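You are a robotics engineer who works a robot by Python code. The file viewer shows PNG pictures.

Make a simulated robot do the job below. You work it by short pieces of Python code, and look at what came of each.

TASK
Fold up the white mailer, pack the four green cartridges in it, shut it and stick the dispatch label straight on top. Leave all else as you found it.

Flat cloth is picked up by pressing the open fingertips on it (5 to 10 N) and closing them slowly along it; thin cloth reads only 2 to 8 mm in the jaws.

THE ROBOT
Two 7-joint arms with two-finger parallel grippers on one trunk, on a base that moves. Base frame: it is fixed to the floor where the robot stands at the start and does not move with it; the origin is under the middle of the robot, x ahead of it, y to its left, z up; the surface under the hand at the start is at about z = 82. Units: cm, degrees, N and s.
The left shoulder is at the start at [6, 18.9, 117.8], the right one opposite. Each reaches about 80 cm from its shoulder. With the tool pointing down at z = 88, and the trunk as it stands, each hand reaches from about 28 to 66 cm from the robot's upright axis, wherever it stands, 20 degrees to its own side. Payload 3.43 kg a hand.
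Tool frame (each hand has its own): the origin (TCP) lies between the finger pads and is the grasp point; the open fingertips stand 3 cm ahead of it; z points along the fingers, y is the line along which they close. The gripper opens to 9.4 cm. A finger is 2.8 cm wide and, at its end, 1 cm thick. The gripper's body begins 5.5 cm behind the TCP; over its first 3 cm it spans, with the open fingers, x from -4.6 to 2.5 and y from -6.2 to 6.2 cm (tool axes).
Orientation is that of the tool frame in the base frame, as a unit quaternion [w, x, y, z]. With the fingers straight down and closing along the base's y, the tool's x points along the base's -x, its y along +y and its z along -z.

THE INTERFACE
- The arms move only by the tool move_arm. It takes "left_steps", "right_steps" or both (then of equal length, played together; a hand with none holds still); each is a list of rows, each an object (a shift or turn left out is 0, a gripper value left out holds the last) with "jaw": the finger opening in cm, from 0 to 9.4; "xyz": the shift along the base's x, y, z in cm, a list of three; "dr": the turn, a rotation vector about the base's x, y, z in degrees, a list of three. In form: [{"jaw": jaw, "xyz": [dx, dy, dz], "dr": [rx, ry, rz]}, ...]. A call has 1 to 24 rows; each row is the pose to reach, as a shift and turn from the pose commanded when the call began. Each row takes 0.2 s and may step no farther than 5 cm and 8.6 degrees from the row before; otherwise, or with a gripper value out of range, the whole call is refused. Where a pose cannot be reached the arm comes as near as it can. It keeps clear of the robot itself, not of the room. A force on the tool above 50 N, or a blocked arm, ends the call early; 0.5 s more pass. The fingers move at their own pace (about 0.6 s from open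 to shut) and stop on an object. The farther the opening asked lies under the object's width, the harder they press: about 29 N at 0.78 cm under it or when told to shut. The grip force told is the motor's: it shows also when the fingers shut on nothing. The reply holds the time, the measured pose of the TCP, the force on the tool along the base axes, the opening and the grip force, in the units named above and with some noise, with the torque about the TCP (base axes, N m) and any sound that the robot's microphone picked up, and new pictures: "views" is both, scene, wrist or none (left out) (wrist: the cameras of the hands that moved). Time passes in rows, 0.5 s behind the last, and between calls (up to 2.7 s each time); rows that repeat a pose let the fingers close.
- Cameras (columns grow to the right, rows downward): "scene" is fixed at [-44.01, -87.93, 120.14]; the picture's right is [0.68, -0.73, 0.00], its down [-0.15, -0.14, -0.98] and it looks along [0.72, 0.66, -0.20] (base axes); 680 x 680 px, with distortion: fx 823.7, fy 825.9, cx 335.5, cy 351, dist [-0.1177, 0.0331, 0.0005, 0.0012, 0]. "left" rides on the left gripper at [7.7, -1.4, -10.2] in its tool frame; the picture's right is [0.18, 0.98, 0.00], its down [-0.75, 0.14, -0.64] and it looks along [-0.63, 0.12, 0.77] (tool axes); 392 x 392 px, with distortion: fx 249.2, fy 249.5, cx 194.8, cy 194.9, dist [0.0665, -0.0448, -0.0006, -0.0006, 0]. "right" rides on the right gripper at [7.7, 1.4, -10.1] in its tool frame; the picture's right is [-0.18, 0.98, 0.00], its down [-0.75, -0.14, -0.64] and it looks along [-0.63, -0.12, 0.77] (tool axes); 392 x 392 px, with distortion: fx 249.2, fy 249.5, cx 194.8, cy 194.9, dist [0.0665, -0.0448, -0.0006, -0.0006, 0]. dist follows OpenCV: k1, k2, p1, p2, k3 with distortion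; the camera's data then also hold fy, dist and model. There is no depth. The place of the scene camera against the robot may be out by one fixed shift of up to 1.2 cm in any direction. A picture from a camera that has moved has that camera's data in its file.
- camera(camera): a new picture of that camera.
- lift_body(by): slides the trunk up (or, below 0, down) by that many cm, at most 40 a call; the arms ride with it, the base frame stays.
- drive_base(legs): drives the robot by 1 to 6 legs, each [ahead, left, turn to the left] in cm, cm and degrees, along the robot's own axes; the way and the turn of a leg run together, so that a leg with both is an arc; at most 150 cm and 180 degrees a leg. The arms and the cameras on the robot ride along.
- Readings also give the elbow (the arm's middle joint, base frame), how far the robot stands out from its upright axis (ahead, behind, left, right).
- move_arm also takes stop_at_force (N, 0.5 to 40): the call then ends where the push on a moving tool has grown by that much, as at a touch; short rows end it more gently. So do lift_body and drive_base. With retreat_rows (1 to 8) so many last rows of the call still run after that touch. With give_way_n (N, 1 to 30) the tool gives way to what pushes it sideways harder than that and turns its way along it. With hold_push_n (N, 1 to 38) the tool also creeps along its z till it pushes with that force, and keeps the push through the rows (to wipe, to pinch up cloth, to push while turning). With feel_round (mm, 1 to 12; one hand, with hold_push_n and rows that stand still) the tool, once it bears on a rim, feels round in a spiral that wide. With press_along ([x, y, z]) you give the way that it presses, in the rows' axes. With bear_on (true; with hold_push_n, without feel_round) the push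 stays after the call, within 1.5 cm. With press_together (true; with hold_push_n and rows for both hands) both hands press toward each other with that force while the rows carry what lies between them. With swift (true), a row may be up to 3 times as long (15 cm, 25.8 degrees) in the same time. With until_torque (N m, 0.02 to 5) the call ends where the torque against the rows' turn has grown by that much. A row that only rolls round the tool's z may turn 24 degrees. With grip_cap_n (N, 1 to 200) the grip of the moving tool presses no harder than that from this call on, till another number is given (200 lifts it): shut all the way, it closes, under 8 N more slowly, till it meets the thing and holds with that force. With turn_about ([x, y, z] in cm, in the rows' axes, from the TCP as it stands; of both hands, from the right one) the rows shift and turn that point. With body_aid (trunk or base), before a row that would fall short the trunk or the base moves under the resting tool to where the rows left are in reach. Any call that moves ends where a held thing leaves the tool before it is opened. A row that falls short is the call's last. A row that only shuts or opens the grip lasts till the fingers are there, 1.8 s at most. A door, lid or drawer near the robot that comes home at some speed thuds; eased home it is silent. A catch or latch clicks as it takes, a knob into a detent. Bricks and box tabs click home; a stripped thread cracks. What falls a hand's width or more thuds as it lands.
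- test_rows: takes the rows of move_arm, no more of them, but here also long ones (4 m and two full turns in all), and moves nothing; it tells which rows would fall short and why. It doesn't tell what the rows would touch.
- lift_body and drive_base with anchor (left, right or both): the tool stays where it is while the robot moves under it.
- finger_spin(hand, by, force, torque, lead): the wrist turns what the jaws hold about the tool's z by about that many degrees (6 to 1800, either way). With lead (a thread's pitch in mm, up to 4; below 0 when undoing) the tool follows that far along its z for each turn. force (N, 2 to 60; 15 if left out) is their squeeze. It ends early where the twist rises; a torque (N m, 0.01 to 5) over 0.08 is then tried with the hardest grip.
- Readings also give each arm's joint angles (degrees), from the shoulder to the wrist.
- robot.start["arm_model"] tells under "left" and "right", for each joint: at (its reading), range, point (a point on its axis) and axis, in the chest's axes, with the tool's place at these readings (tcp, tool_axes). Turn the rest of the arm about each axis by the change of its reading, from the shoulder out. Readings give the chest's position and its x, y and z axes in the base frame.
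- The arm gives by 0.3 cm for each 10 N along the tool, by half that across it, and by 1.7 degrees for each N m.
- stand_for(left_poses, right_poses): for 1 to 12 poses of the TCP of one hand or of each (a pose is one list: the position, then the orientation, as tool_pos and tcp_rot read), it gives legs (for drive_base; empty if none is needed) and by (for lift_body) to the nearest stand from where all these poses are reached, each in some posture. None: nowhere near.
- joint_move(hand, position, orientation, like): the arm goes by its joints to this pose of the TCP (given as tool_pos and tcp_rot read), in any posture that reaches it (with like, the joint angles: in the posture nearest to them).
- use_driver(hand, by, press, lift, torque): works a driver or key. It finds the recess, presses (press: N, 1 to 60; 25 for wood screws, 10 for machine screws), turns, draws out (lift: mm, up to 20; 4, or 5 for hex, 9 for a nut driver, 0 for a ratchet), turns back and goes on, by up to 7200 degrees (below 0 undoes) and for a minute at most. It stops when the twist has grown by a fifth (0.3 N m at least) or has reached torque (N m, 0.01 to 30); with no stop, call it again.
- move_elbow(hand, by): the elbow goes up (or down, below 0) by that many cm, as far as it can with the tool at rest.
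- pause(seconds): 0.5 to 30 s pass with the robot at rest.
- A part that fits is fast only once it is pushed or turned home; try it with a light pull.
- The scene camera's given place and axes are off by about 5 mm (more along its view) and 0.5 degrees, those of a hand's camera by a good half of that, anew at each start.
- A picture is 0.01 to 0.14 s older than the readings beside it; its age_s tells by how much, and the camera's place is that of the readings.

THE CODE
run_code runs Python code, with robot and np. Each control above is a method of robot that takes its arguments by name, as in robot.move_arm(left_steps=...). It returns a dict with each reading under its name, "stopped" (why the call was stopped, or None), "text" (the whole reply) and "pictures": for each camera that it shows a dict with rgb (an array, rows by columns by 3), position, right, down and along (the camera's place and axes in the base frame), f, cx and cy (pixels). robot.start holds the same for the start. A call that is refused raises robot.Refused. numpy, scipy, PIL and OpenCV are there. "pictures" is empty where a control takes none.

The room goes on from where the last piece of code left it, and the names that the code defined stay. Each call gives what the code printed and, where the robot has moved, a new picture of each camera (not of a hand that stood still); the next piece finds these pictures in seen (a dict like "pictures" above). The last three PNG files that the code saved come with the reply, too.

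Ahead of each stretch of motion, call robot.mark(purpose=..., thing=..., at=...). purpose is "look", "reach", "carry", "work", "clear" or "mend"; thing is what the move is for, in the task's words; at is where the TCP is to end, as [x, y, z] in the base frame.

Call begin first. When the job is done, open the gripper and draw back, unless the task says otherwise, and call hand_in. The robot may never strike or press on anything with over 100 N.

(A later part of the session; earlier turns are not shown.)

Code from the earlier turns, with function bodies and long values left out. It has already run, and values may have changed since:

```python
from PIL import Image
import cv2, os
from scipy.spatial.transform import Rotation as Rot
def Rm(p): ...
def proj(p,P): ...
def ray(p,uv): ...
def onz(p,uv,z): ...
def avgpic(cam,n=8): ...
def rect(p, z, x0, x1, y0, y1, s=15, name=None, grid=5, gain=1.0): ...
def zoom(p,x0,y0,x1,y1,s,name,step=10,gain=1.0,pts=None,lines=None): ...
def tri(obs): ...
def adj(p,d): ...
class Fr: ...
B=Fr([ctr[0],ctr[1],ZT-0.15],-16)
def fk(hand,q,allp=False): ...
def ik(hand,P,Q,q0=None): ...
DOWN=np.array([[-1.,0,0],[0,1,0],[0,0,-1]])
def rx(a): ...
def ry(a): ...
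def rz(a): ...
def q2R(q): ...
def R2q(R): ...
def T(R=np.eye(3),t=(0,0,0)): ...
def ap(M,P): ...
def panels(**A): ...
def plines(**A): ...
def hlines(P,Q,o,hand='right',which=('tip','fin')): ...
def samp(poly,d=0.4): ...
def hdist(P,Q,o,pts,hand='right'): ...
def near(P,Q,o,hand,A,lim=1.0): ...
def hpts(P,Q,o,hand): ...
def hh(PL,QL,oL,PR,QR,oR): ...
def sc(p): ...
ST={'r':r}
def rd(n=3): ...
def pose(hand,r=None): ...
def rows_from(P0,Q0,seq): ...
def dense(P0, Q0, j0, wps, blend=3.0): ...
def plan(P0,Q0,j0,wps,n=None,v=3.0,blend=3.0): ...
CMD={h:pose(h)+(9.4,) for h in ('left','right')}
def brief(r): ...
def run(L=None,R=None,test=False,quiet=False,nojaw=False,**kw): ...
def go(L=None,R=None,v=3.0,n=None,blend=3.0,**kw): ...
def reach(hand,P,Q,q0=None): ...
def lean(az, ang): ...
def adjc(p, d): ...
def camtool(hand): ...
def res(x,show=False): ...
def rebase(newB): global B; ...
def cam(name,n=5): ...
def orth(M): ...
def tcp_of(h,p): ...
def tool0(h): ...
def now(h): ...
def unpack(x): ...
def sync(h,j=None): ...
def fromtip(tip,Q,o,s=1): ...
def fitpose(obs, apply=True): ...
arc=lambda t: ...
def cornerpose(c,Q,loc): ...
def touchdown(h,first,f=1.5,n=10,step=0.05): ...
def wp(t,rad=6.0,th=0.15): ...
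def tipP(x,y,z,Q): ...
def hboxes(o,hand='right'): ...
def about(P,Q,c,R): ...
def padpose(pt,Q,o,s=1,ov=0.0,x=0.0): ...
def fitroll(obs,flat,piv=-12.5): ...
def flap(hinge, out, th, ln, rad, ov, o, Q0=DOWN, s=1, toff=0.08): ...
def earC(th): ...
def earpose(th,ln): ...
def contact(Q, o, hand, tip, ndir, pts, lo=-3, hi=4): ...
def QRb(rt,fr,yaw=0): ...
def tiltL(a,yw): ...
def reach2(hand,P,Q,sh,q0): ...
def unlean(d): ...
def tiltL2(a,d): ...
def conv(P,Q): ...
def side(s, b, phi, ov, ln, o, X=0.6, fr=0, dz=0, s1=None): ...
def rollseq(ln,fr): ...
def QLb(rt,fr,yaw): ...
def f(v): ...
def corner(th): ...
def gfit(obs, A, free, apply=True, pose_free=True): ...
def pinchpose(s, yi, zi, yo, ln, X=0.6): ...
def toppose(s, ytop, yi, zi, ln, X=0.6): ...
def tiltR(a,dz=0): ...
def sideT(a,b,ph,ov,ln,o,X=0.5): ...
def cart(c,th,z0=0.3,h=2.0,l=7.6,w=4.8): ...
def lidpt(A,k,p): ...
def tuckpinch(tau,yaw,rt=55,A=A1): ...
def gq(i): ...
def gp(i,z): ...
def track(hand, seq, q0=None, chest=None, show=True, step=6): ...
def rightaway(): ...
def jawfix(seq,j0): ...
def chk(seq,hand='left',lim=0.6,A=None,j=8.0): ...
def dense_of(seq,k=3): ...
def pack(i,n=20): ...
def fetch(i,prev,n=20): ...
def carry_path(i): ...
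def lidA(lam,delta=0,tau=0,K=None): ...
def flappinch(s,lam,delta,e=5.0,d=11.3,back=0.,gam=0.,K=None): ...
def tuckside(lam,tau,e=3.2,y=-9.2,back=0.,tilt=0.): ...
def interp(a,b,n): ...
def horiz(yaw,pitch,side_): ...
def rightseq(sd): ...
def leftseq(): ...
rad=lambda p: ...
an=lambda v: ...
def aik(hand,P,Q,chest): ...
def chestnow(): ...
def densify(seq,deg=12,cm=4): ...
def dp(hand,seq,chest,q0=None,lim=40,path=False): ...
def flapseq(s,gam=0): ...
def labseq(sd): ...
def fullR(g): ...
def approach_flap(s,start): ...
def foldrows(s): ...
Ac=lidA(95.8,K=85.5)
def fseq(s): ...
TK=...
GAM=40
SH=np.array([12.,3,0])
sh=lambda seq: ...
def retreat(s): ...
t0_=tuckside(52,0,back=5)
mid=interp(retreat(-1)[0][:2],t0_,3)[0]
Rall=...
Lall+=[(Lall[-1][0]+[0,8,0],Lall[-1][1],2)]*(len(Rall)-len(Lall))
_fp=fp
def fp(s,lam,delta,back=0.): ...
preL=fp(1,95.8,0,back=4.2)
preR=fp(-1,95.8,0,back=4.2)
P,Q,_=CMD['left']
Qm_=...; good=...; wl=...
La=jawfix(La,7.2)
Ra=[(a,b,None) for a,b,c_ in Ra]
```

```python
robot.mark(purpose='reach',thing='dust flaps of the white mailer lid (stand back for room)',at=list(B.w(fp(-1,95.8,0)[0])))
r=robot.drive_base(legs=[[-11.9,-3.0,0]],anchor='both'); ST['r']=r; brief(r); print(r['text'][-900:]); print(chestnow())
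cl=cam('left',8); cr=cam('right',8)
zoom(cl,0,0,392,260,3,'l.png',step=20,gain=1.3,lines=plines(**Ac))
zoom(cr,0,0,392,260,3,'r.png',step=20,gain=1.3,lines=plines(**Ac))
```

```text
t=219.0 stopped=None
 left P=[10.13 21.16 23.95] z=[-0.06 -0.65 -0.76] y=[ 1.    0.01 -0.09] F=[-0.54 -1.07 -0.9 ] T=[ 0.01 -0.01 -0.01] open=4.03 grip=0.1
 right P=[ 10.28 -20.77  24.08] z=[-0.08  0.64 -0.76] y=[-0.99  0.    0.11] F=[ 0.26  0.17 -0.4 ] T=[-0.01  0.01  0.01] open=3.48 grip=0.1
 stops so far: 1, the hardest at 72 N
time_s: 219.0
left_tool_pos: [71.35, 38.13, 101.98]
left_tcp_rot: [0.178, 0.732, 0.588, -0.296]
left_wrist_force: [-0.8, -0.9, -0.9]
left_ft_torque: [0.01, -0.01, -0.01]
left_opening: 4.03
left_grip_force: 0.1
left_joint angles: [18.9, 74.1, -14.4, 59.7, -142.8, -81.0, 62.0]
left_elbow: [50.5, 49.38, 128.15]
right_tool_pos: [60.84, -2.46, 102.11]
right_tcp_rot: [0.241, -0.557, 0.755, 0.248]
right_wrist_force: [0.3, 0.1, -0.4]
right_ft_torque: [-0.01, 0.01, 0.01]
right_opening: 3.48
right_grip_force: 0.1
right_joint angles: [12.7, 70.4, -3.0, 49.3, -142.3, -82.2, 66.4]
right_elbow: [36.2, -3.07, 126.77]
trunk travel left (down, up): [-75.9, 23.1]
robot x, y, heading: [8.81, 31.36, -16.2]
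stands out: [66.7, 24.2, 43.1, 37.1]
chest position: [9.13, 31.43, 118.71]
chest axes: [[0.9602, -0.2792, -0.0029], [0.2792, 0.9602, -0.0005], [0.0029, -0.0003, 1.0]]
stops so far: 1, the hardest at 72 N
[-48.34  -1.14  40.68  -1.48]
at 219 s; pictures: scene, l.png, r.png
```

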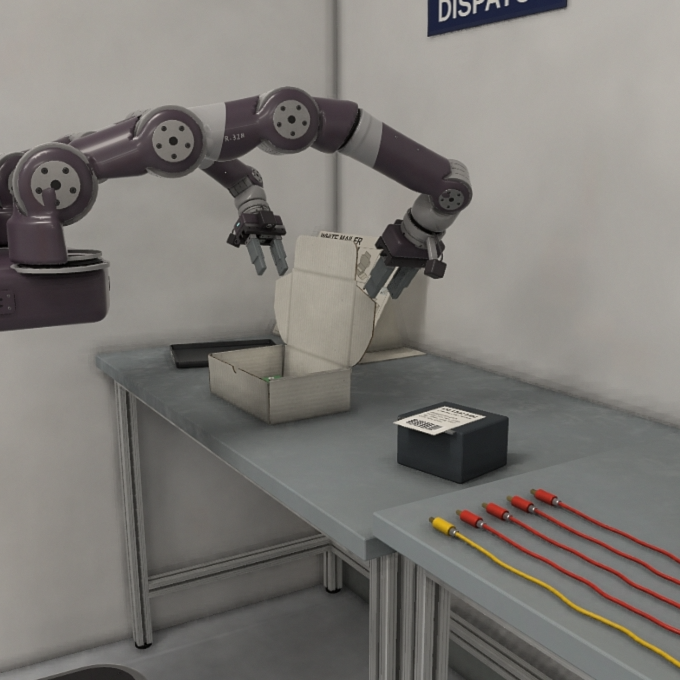

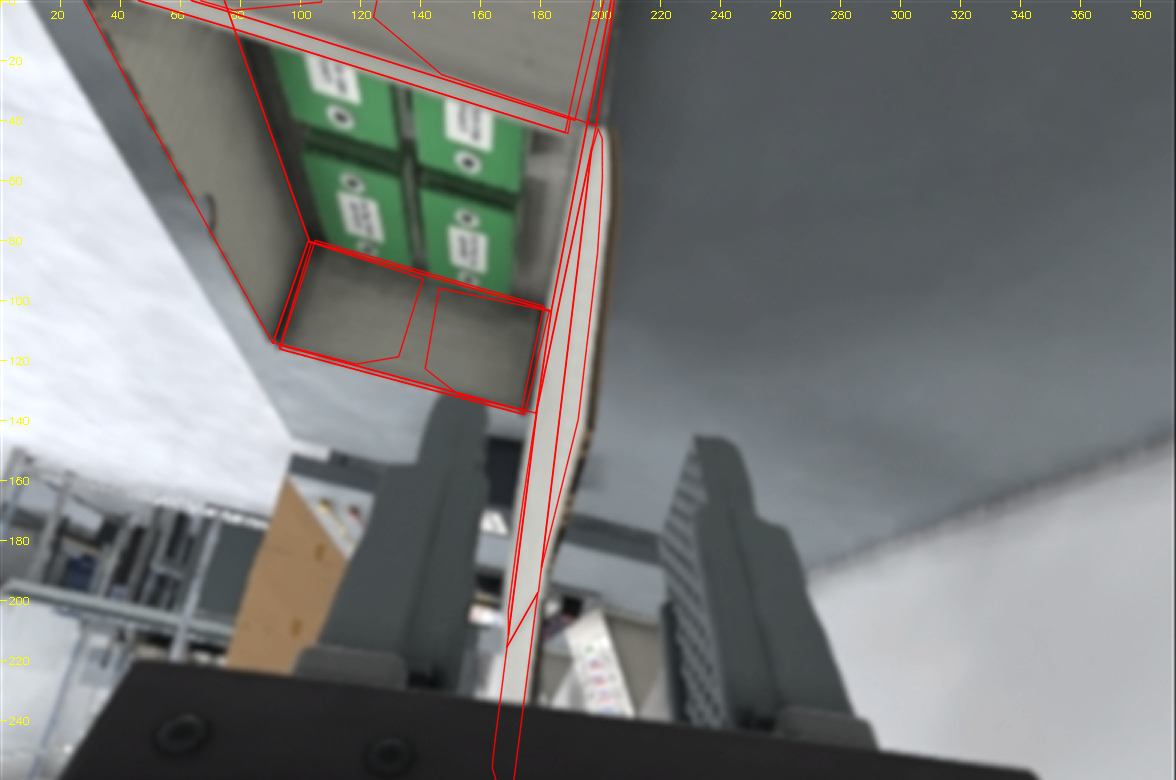

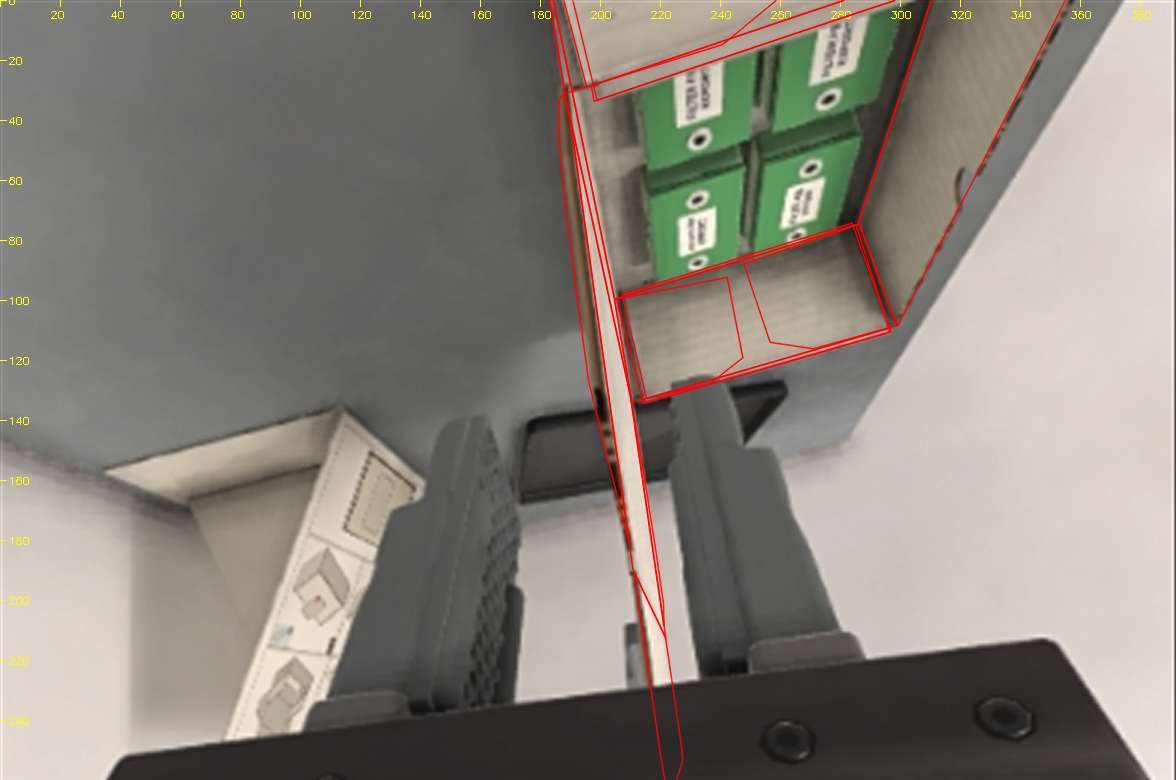

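```python
sync('left',4.); sync('right',3.5)
OFF={1:np.array([0.15,0.05,0]),-1:np.array([0.,0,0])}
def fq(s,l,d_,back=0.,j=0.):
    P,Q=fp(s,l,d_,back); return (P+OFF[s],Q,j)
def seqA(s): return [fq(s,95.8,0,b,j) for b,j in ((3.0,3.0),(1.6,2.4),(0.5,1.8),(0,1.4),(0,0.))]+[fq(s,95.8-3.8*u,93*u) for u in np.array([0.04,0.11,0.19,0.275,0.36,0.445,0.53,0.615,0.70,0.785,0.87,0.95,1.0])]
def seqB(s): return [fq(s,l,93) for l in (88,81,74,67,60,54,50)]
t=run(seqA(1)[3::2]+seqB(1)+[fq(1,50,93,3.2)],seqA(-1)[3::2]+seqB(-1)+[fq(-1,50,93,3.2)],test=True)
t2=run(seqA(1),seqA(-1),test=True)
if 'every row' in t['text'] and 'every row' in t2['text']:
    robot.mark(purpose='work',thing='dust flaps of the white mailer lid (fold in)',at=list(B.w(seqA(-1)[-1][0])))
    r=run(seqA(1),seqA(-1),grip_cap_n=18); print(r['left_joint angles'],r['right_joint angles'])
    Ac=lidA(92,93)
    cl=cam('left',8); cr=cam('right',8); cs=cam('scene',8)
    zoom(cl,0,0,392,260,3,'l.png',step=20,gain=1.3,lines=plines(**Ac))
    zoom(cr,0,0,392,260,3,'r.png',step=20,gain=1.3,lines=plines(**Ac))
    zoom(cs,190,220,400,440,4.5,'s.png',gain=1.3,lines=plines(**Ac))
```

```text
every row is in reach
every row is in reach
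t=223.9 stopped=None
 left P=[ 1.8  10.94 21.15] z=[ 0.61  0.03 -0.79] y=[-0.06  1.    0.  ] F=[-0.37  2.18  1.4 ] T=[-0.02  0.1   0.03] open=0.21 grip=17.8
 right P=[  2.01 -11.12  21.02] z=[ 0.61 -0.04 -0.79] y=[ 0.06  1.   -0.01] F=[ 0.51 -2.35 -0.3 ] T=[-0.1  -0.15 -0.11] open=0.21 grip=17.3
 left joints allow a turn about the tool's z of: [160.0, -280.0] | right joints allow a turn about the tool's z of: [280.0, -160.0] | stops so far: 1, the hardest at 72 N
[-11.7, 37.6, 2.3, 126.4, 24.6, -24.9, -9.4] [-18.6, 25.5, 27.4, 107.4, 39.0, -20.6, -20.9]
at 224 s; pictures: scene, right, left, l.png, r.png, s.png
```

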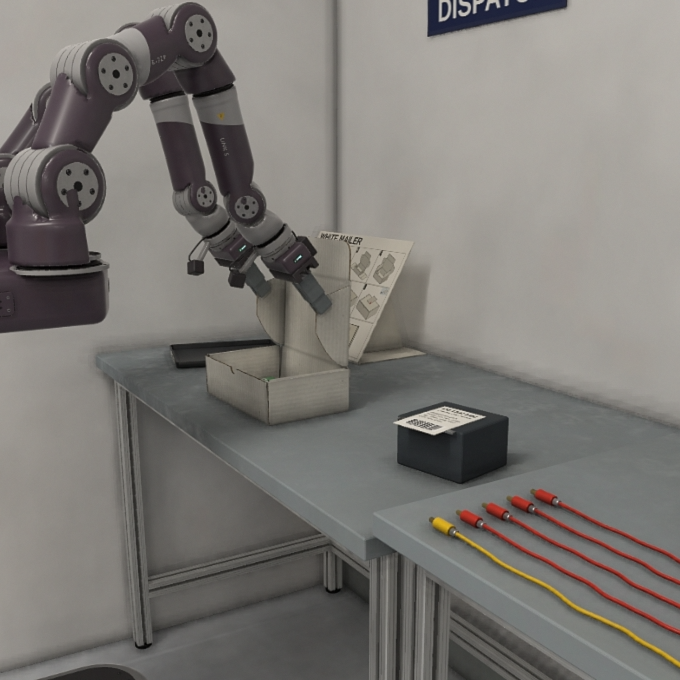

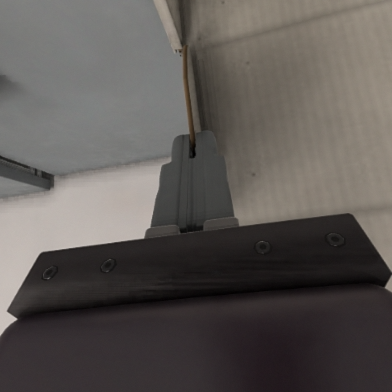

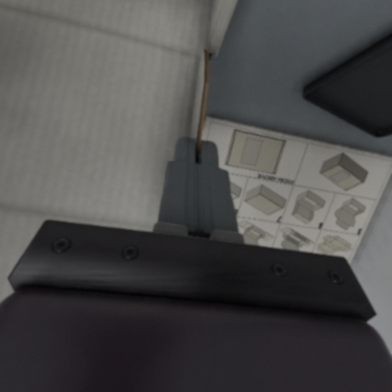

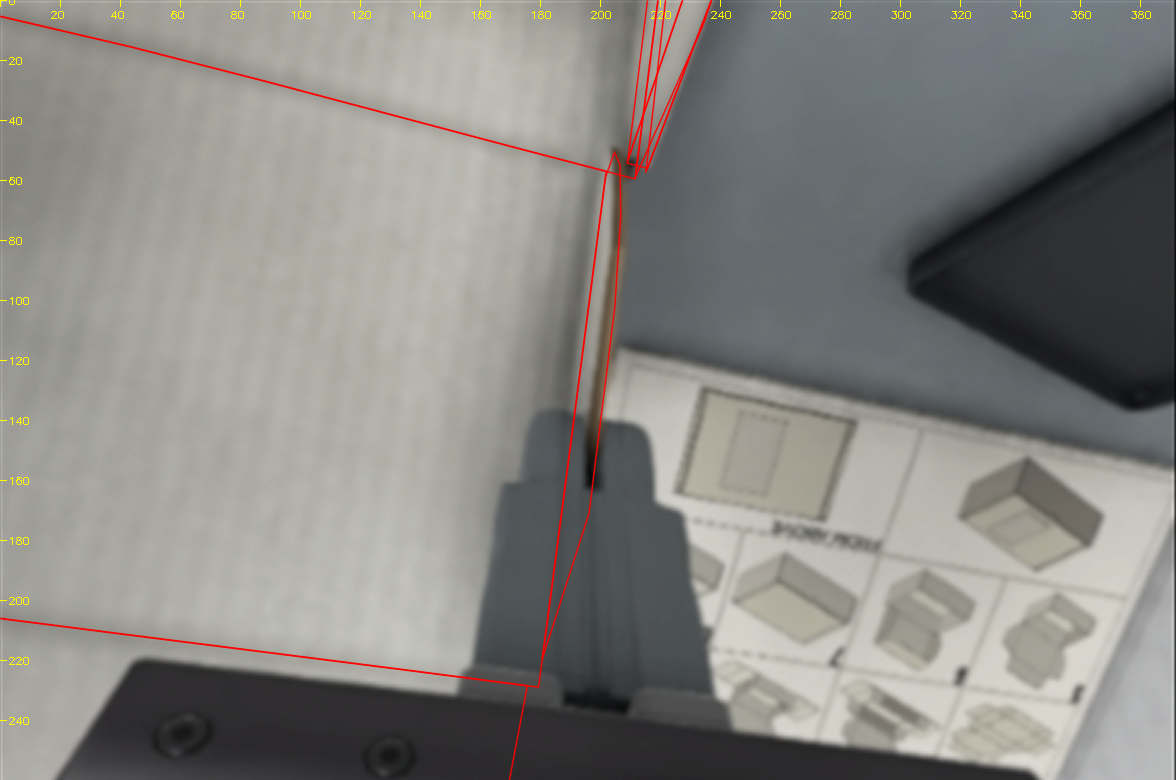

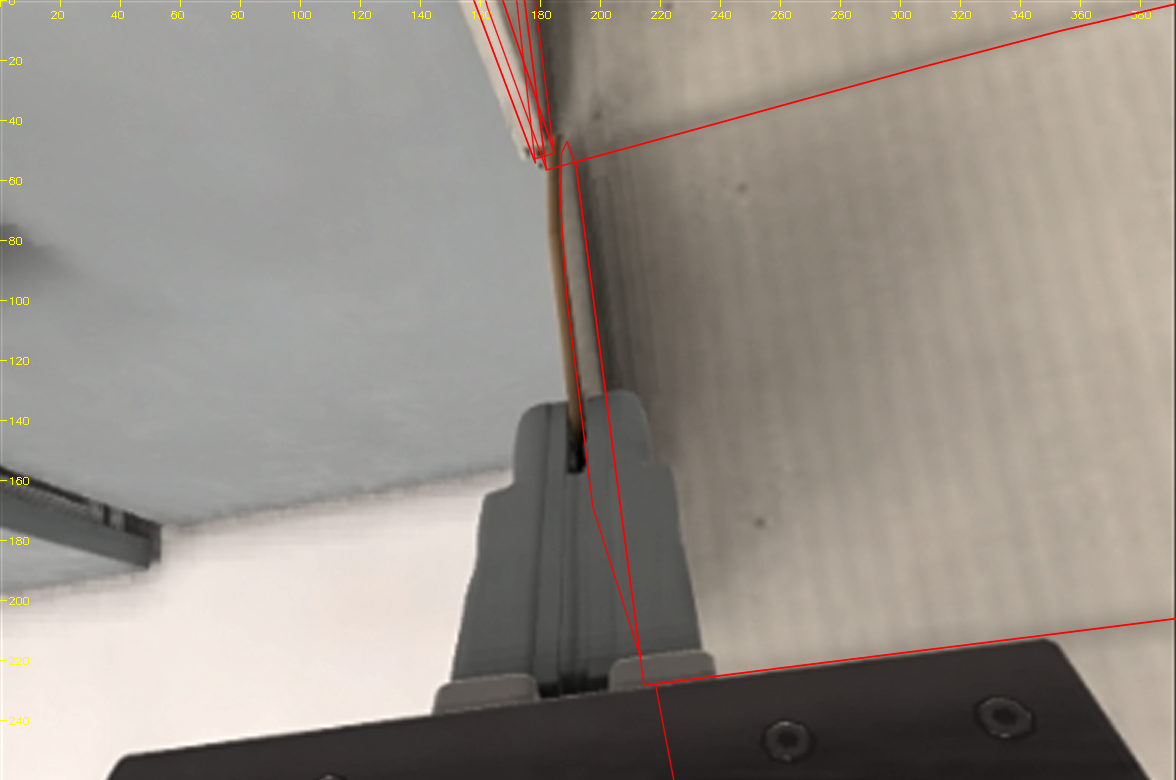

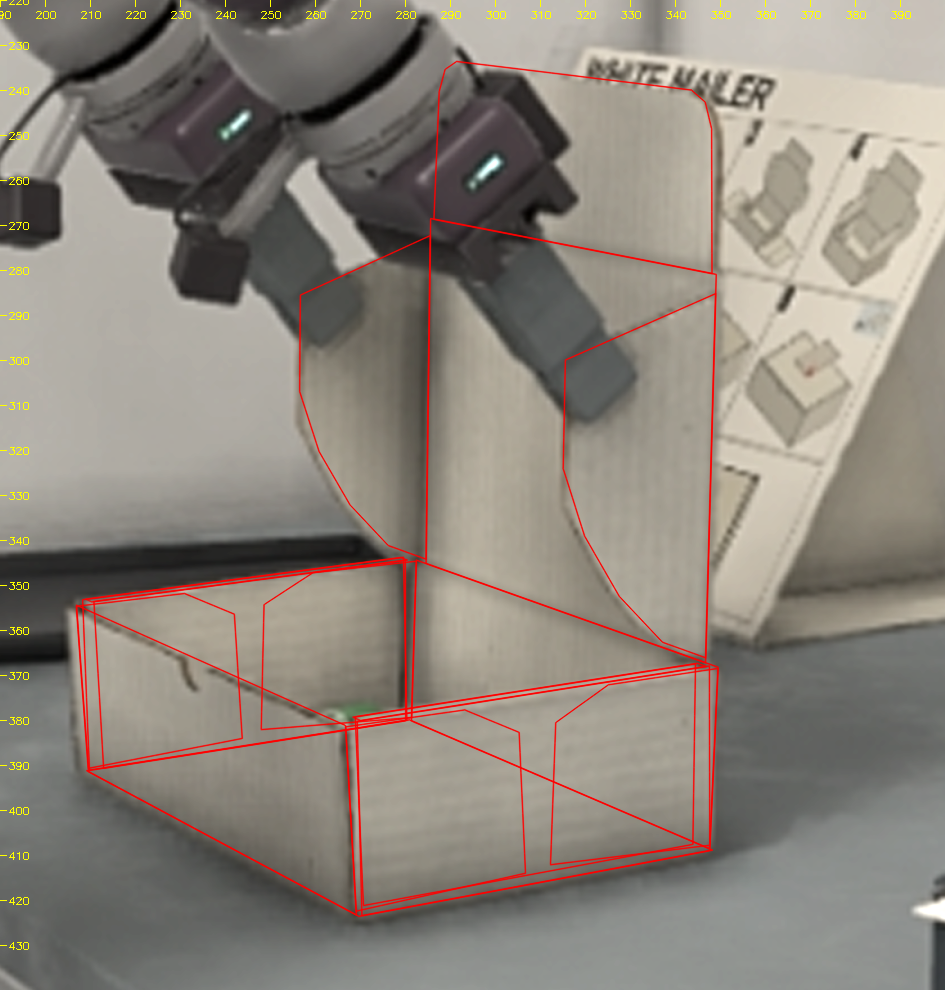

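```python
cc=cam('left',40)
im=zoom(cc,200,105,392,260,6,None,step=0,gain=1.3)
Image.fromarray(np.ascontiguousarray(im[::-1,::-1])).save('l.png')
zoom(cc,215,120,300,190,12,'l2.png',step=5,gain=1.3)
```

```text
at 224 s; pictures: l.png, l2.png
```

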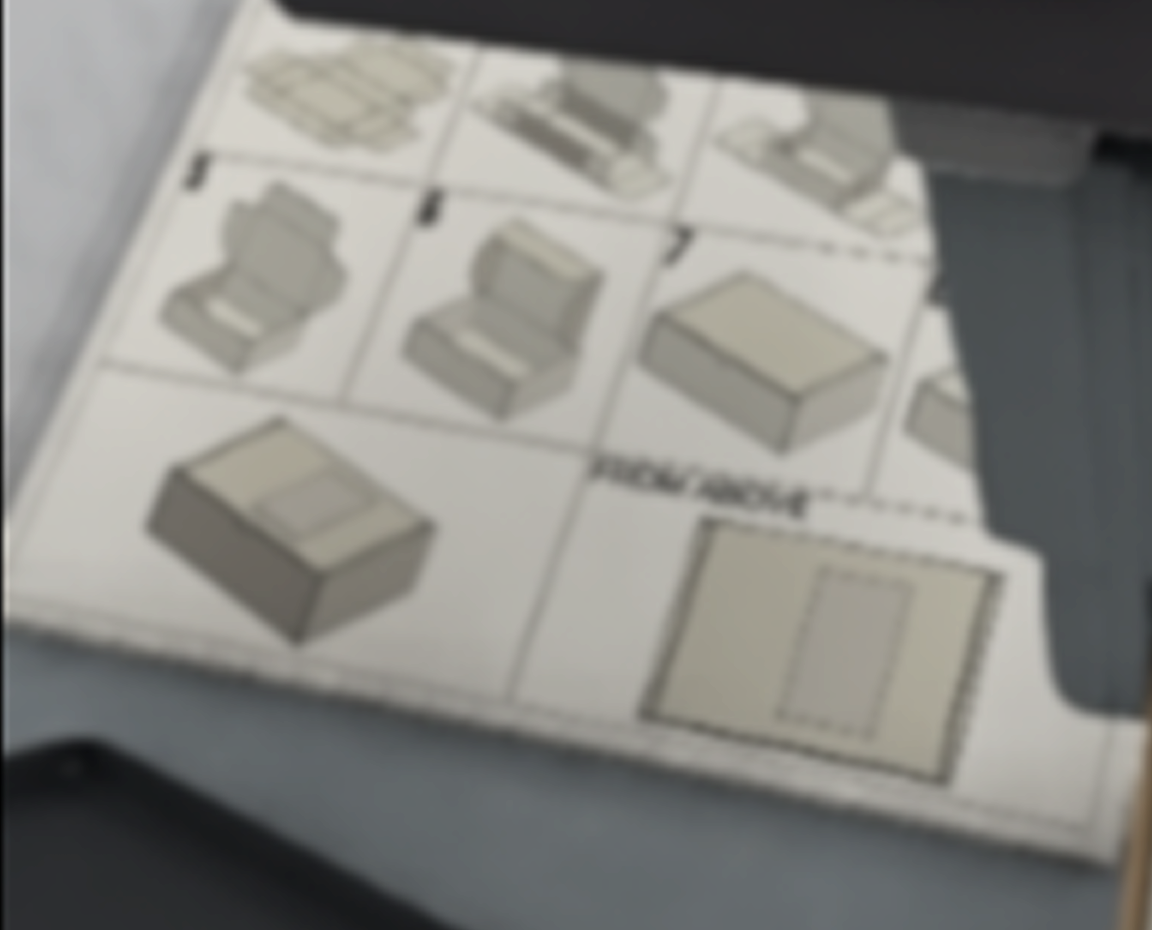

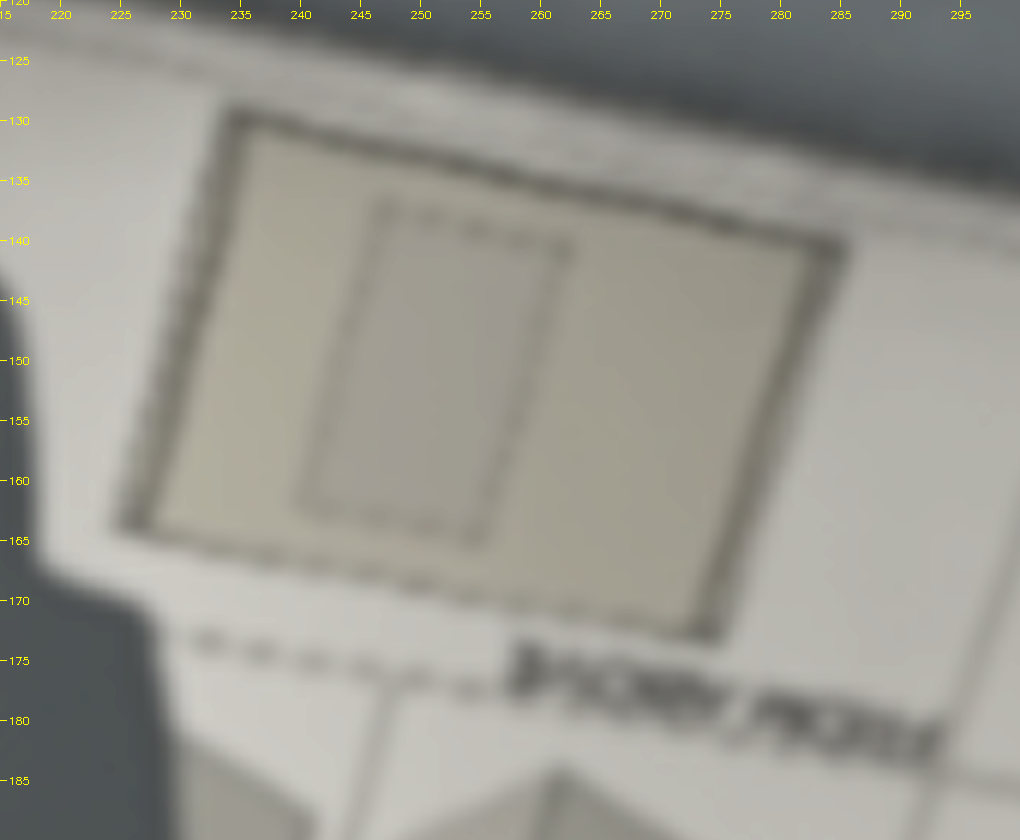

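```python
H_=cv2.getPerspectiveTransform(np.float32([(233.5,128.7),(286,140),(275.5,173.8),(224.3,164)]),np.float32([(-8.05,-12.6),(-8.05,12.6),(8.05,12.6),(8.05,-12.6)]))
print(cv2.perspectiveTransform(np.float32([[(246.5,137),(262.5,140.3),(255,165.3),(240,162.3)]]),H_))
OFF={1:np.array([0.15,0.,0]),-1:np.array([0.,-0.05,0])}
robot.mark(purpose='work',thing='lid of the white mailer (swing down, dust flaps inside)',at=list(B.w(seqB(-1)[-1][0])))
r=run(seqB(1),seqB(-1),stop_at_force=9); print(r['left_joint angles'],r['right_joint angles'])
Ac=lidA(50,93)
cl=cam('left',8); cr=cam('right',8); cs=cam('scene',8)
zoom(cl,0,0,392,260,3,'l.png',step=20,gain=1.5,lines=plines(**Ac))
zoom(cr,0,0,392,260,3,'r.png',step=20,gain=1.5,lines=plines(**Ac))
zoom(cs,170,220,400,440,4.5,'s.png',gain=1.3,lines=plines(**Ac))
```

```text
[[[-5.72 -5.85]
  [-5.75  1.81]
  [ 5.97  1.69]
  [ 5.93 -5.65]]]
t=229.0 stopped=None
 left P=[-5.77 10.83 13.51] z=[ 0.98  0.03 -0.17] y=[-0.04  1.   -0.04] F=[0.38 2.48 2.1 ] T=[-0.11 -0.14  0.04] open=0.21 grip=18.3
 right P=[ -5.77 -11.19  13.19] z=[ 0.99 -0.04 -0.17] y=[0.05 1.   0.03] F=[ 1.65 -4.32  2.2 ] T=[ 0.01 -0.2  -0.21] open=0.21 grip=17.9
 left joints allow a turn about the tool's z of: [190.0, -160.0] | right joints allow a turn about the tool's z of: [160.0, -180.0] | stops so far: 1, the hardest at 72 N
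[-23.2, 65.7, 31.6, 116.3, 28.1, -110.1, 17.5] [-31.3, 45.3, 62.7, 91.3, 31.8, -96.9, 12.2]
at 229 s; pictures: scene, right, left, l.png, r.png, s.png
```

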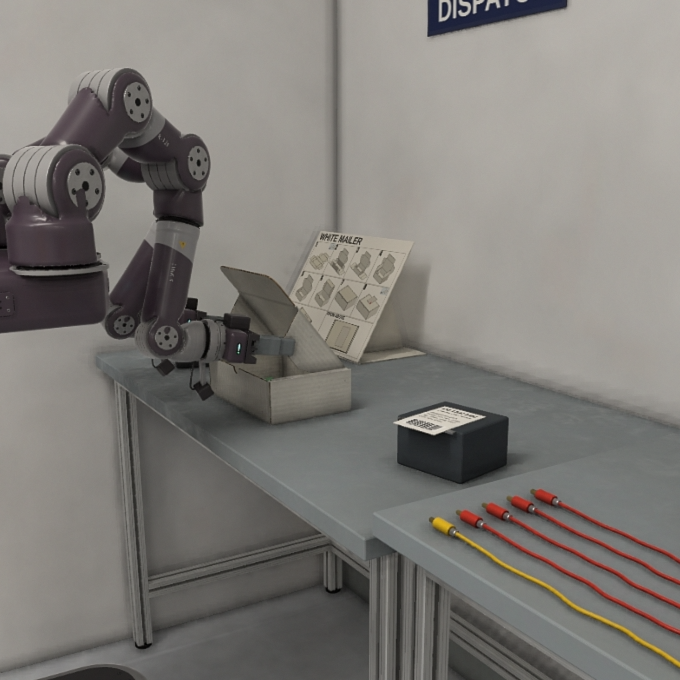

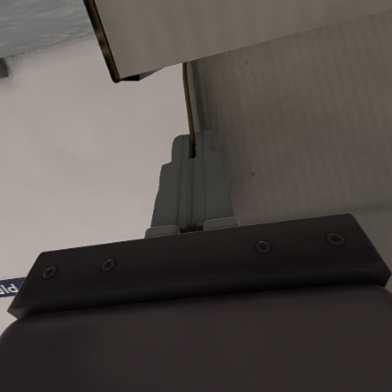

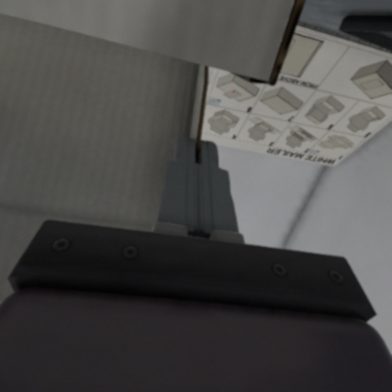

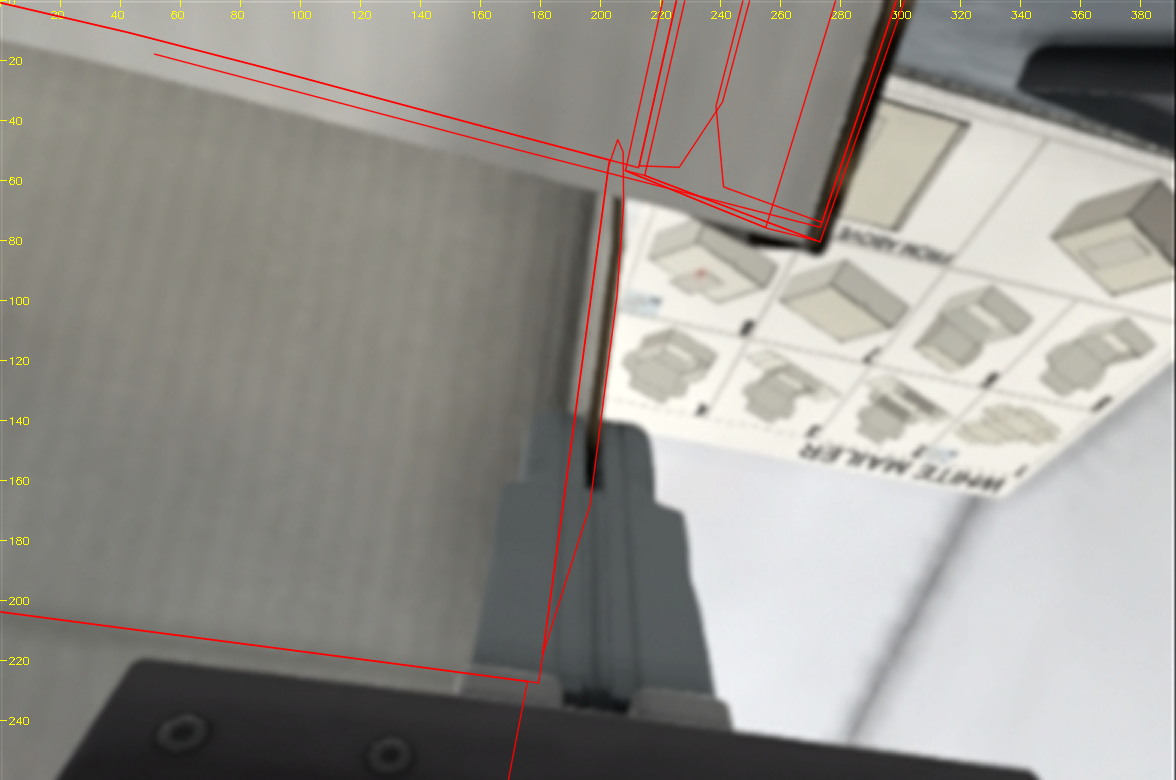

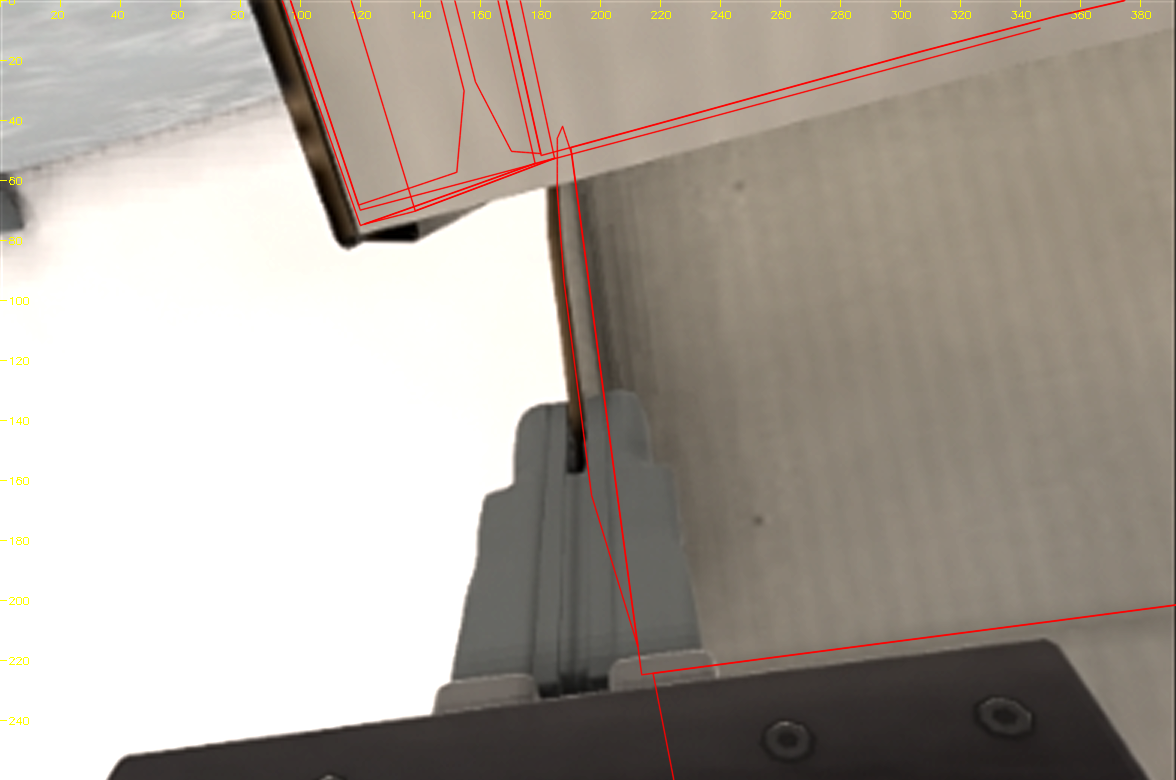

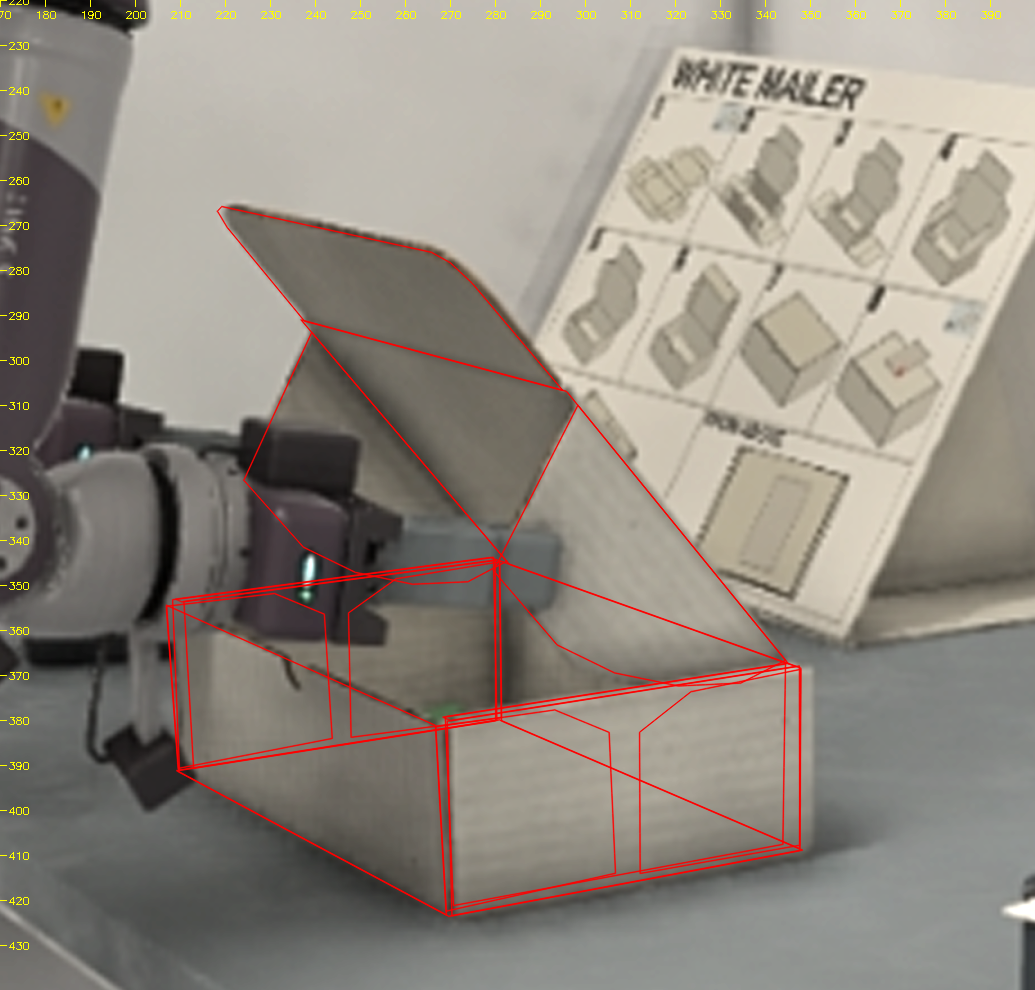

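```python
DXB=np.array([0.4,0,0])
P,Q,_=CMD['right']
t0_=tuckside(50,0,e=3.6,y=-9.5,back=4.0); t0_=(t0_[0]+DXB,t0_[1])
m1=interp((P,Q),t0_,4)[0]; m2=interp((P,Q),t0_,2)[0]
w=[(P-Q@[0,0,3.0],Q,2.4),(tipP(-7,-14.5,14.5,m1[1]),m1[1],2.4),(tipP(-6,-15.5,17.5,m2[1]),m2[1],3),(t0_[0],t0_[1],3)]
Rs=[(P,Q,2.4)]+[(a,b,2.4 if i<8 else 3.) for i,(a,b,c_) in enumerate(plan(P,Q,2.4,w,n=17,blend=1.2))]
chk(dense_of(Rs),'right',0.9,Ac)
nxt=[tuckside(l,t_,e=3.6,y=-9.5)+(0,) for l,t_ in ((50,0),(46,40),(40,80),(30,100),(22,100))]
t=run(R=Rs+nxt,test=True)
if 'every row' in t['text']:
    robot.mark(purpose='reach',thing='tuck flap of the white mailer lid',at=list(B.w(t0_[0])))
    r=run(R=Rs); print(r['right_joint angles'])
    cr=cam('right',8); cs=cam('scene',8); cl=cam('left',8)
    zoom(cr,0,0,392,260,3,'r.png',step=20,gain=1.3,lines=plines(**Ac))
    zoom(cs,170,220,400,440,4.5,'s.png',gain=1.3,lines=plines(**Ac))
```

```text
right hand would fall short: row 23 (row 23: joint 4, 6 at its end (1 is at the shoulder); short by 1.9 cm and 301.0 degrees; another posture of the arm reaches the last pose; with body_aid the robot looks for a place from which the rows are in reach)
at 229 s; pictures: scene
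```

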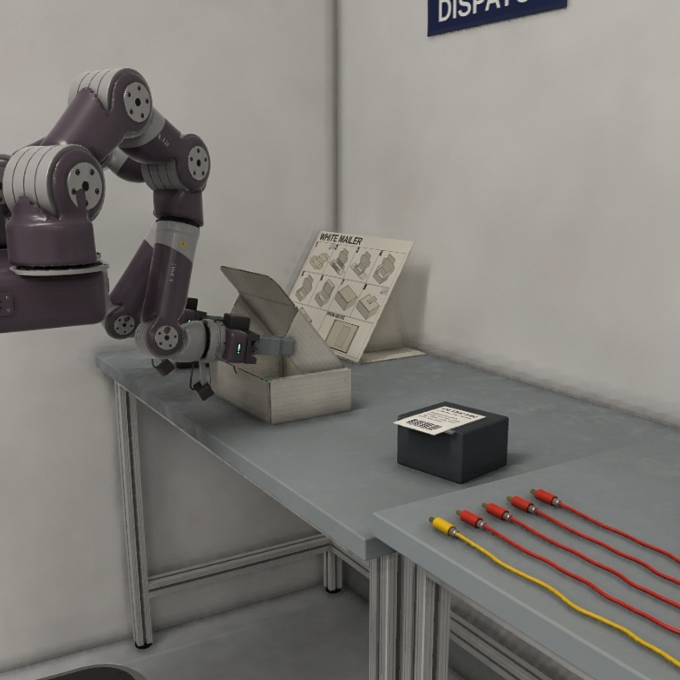

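```python
print([round(np.degrees(Rot.from_matrix(p[1]@Q.T).magnitude())) for p in nxt])
b,pa=dp('right',densify([p[:2] for p in Rs]+[p[:2] for p in nxt]+[tuckside(20,103,e=3.6,y=-9.5)]),chestnow(),q0=np.array(ST['r']['right_joint angles']),path=True); print(b,pa[-1].round(0))
t=run(R=Rs+nxt[:-1],test=True)
if 'every row' in t['text'] and b>5:
    robot.mark(purpose='reach',thing='tuck flap of the white mailer lid',at=list(B.w(t0_[0])))
    r=run(R=Rs); print(r['right_joint angles'])
    cr=cam('right',8); cs=cam('scene',8); cl=cam('left',8)
    zoom(cr,0,0,392,260,3,'r.png',step=20,gain=1.3,lines=plines(**Ac))
    zoom(cs,170,220,400,440,4.5,'s.png',gain=1.3,lines=plines(**Ac))
```

```text
[103, 125, 154, 175, 180]
6.514085569218978 [  18.   71.   62.   23. -108.  -98. -150.]
every row is in reach
t=233.4 stopped=None
 left P=[-5.69 10.85 13.47] z=[ 0.98  0.03 -0.17] y=[-0.04  1.   -0.03] F=[-0.41  1.96  3.1 ] T=[-0.01 -0.18 -0.03] open=0.21 grip=18.1
 right P=[ -3.8  -16.5   22.07] z=[-0.    1.    0.01] y=[-0.77  0.   -0.64] F=[-0.17 -0.15  0.3 ] T=[-0.   -0.02 -0.02] open=3.01 grip=0.2
 right joints allow a turn about the tool's z of: [190.0, -170.0] | stops so far: 1, the hardest at 72 N
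[21.7, 48.3, 53.5, 49.5, -110.4, -101.2, -13.2]
at 233 s; pictures: scene, right, r.png, s.png
```

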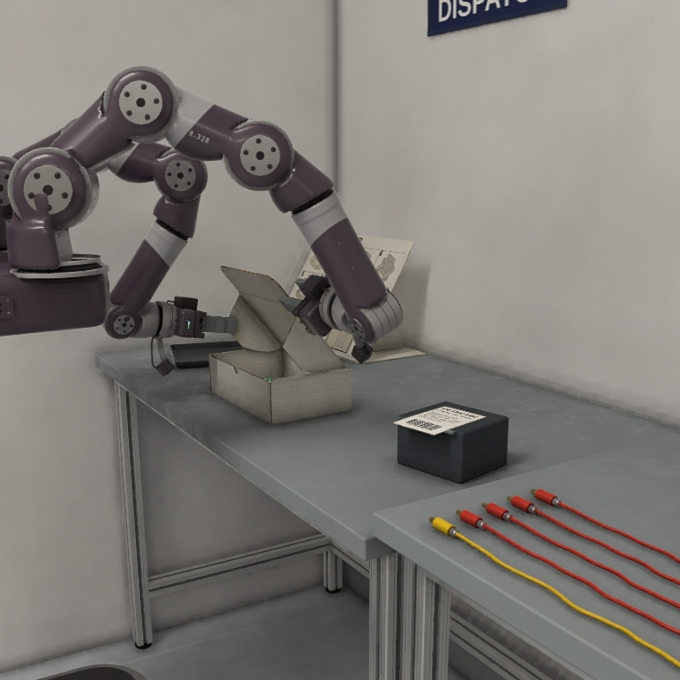

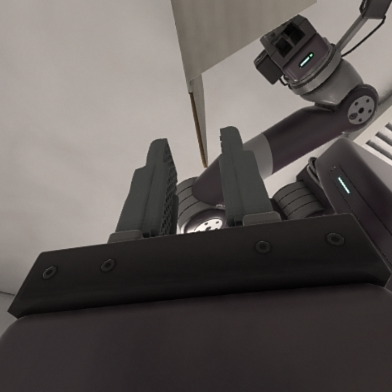

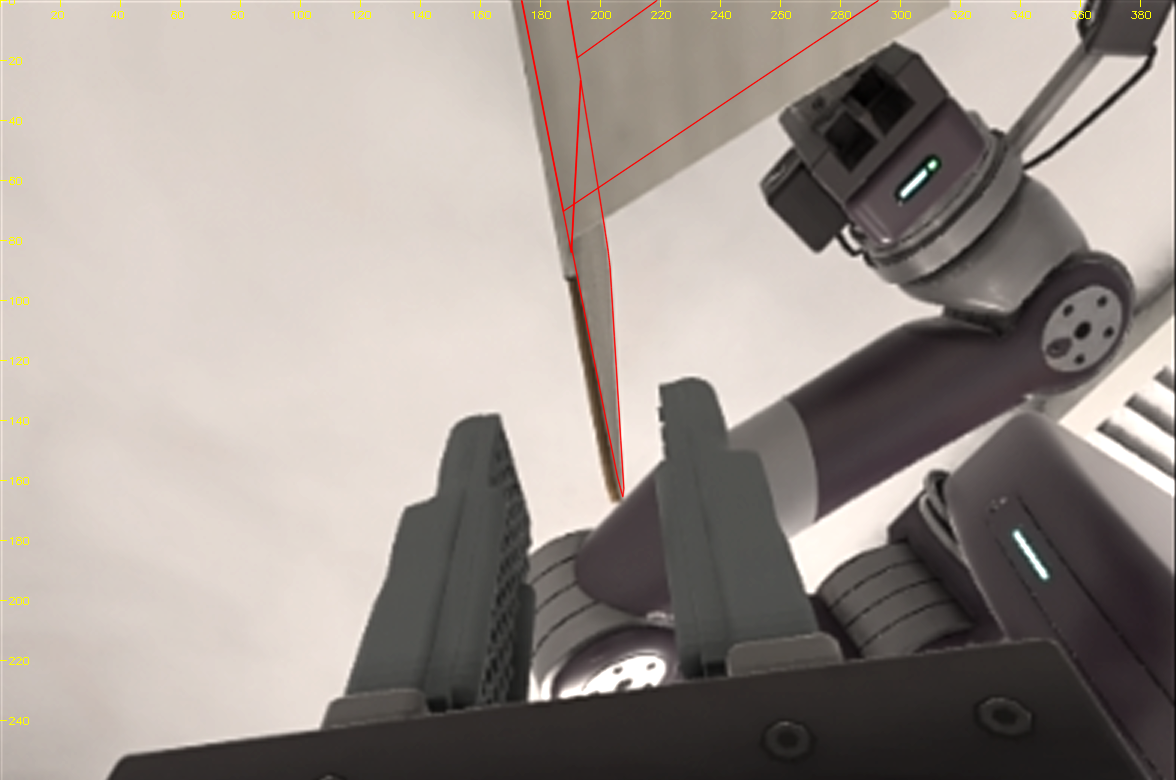

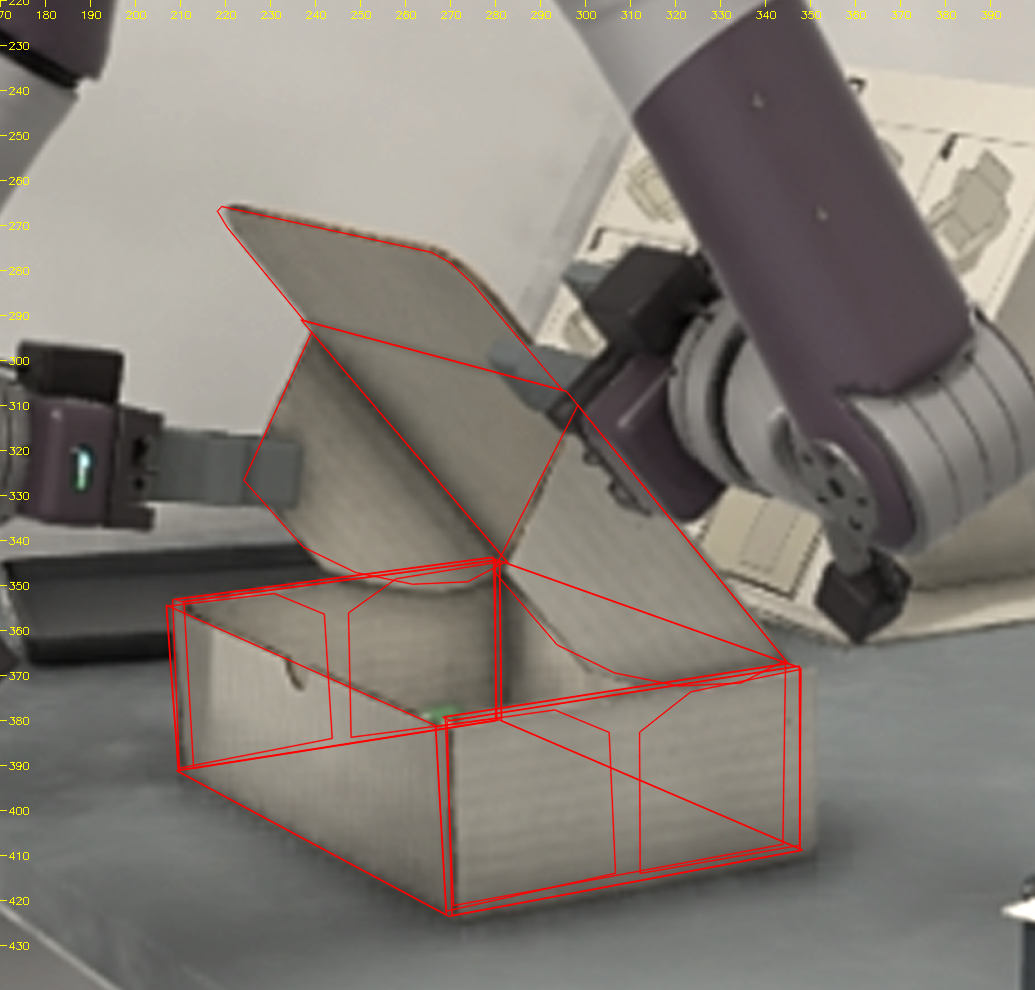

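```python
cr=cam('right',15); cs=cam('scene',20); cl=cam('left',15)
zoom(cr,165,50,235,180,7,'r.png',step=10,gain=1.3)
zoom(cs,200,335,360,430,7,'s.png',gain=1.4,step=5)
zoom(cl,150,0,320,180,5,'l.png',step=10,gain=1.8)
```

```text
at 233 s; pictures: r.png, s.png, l.png
```

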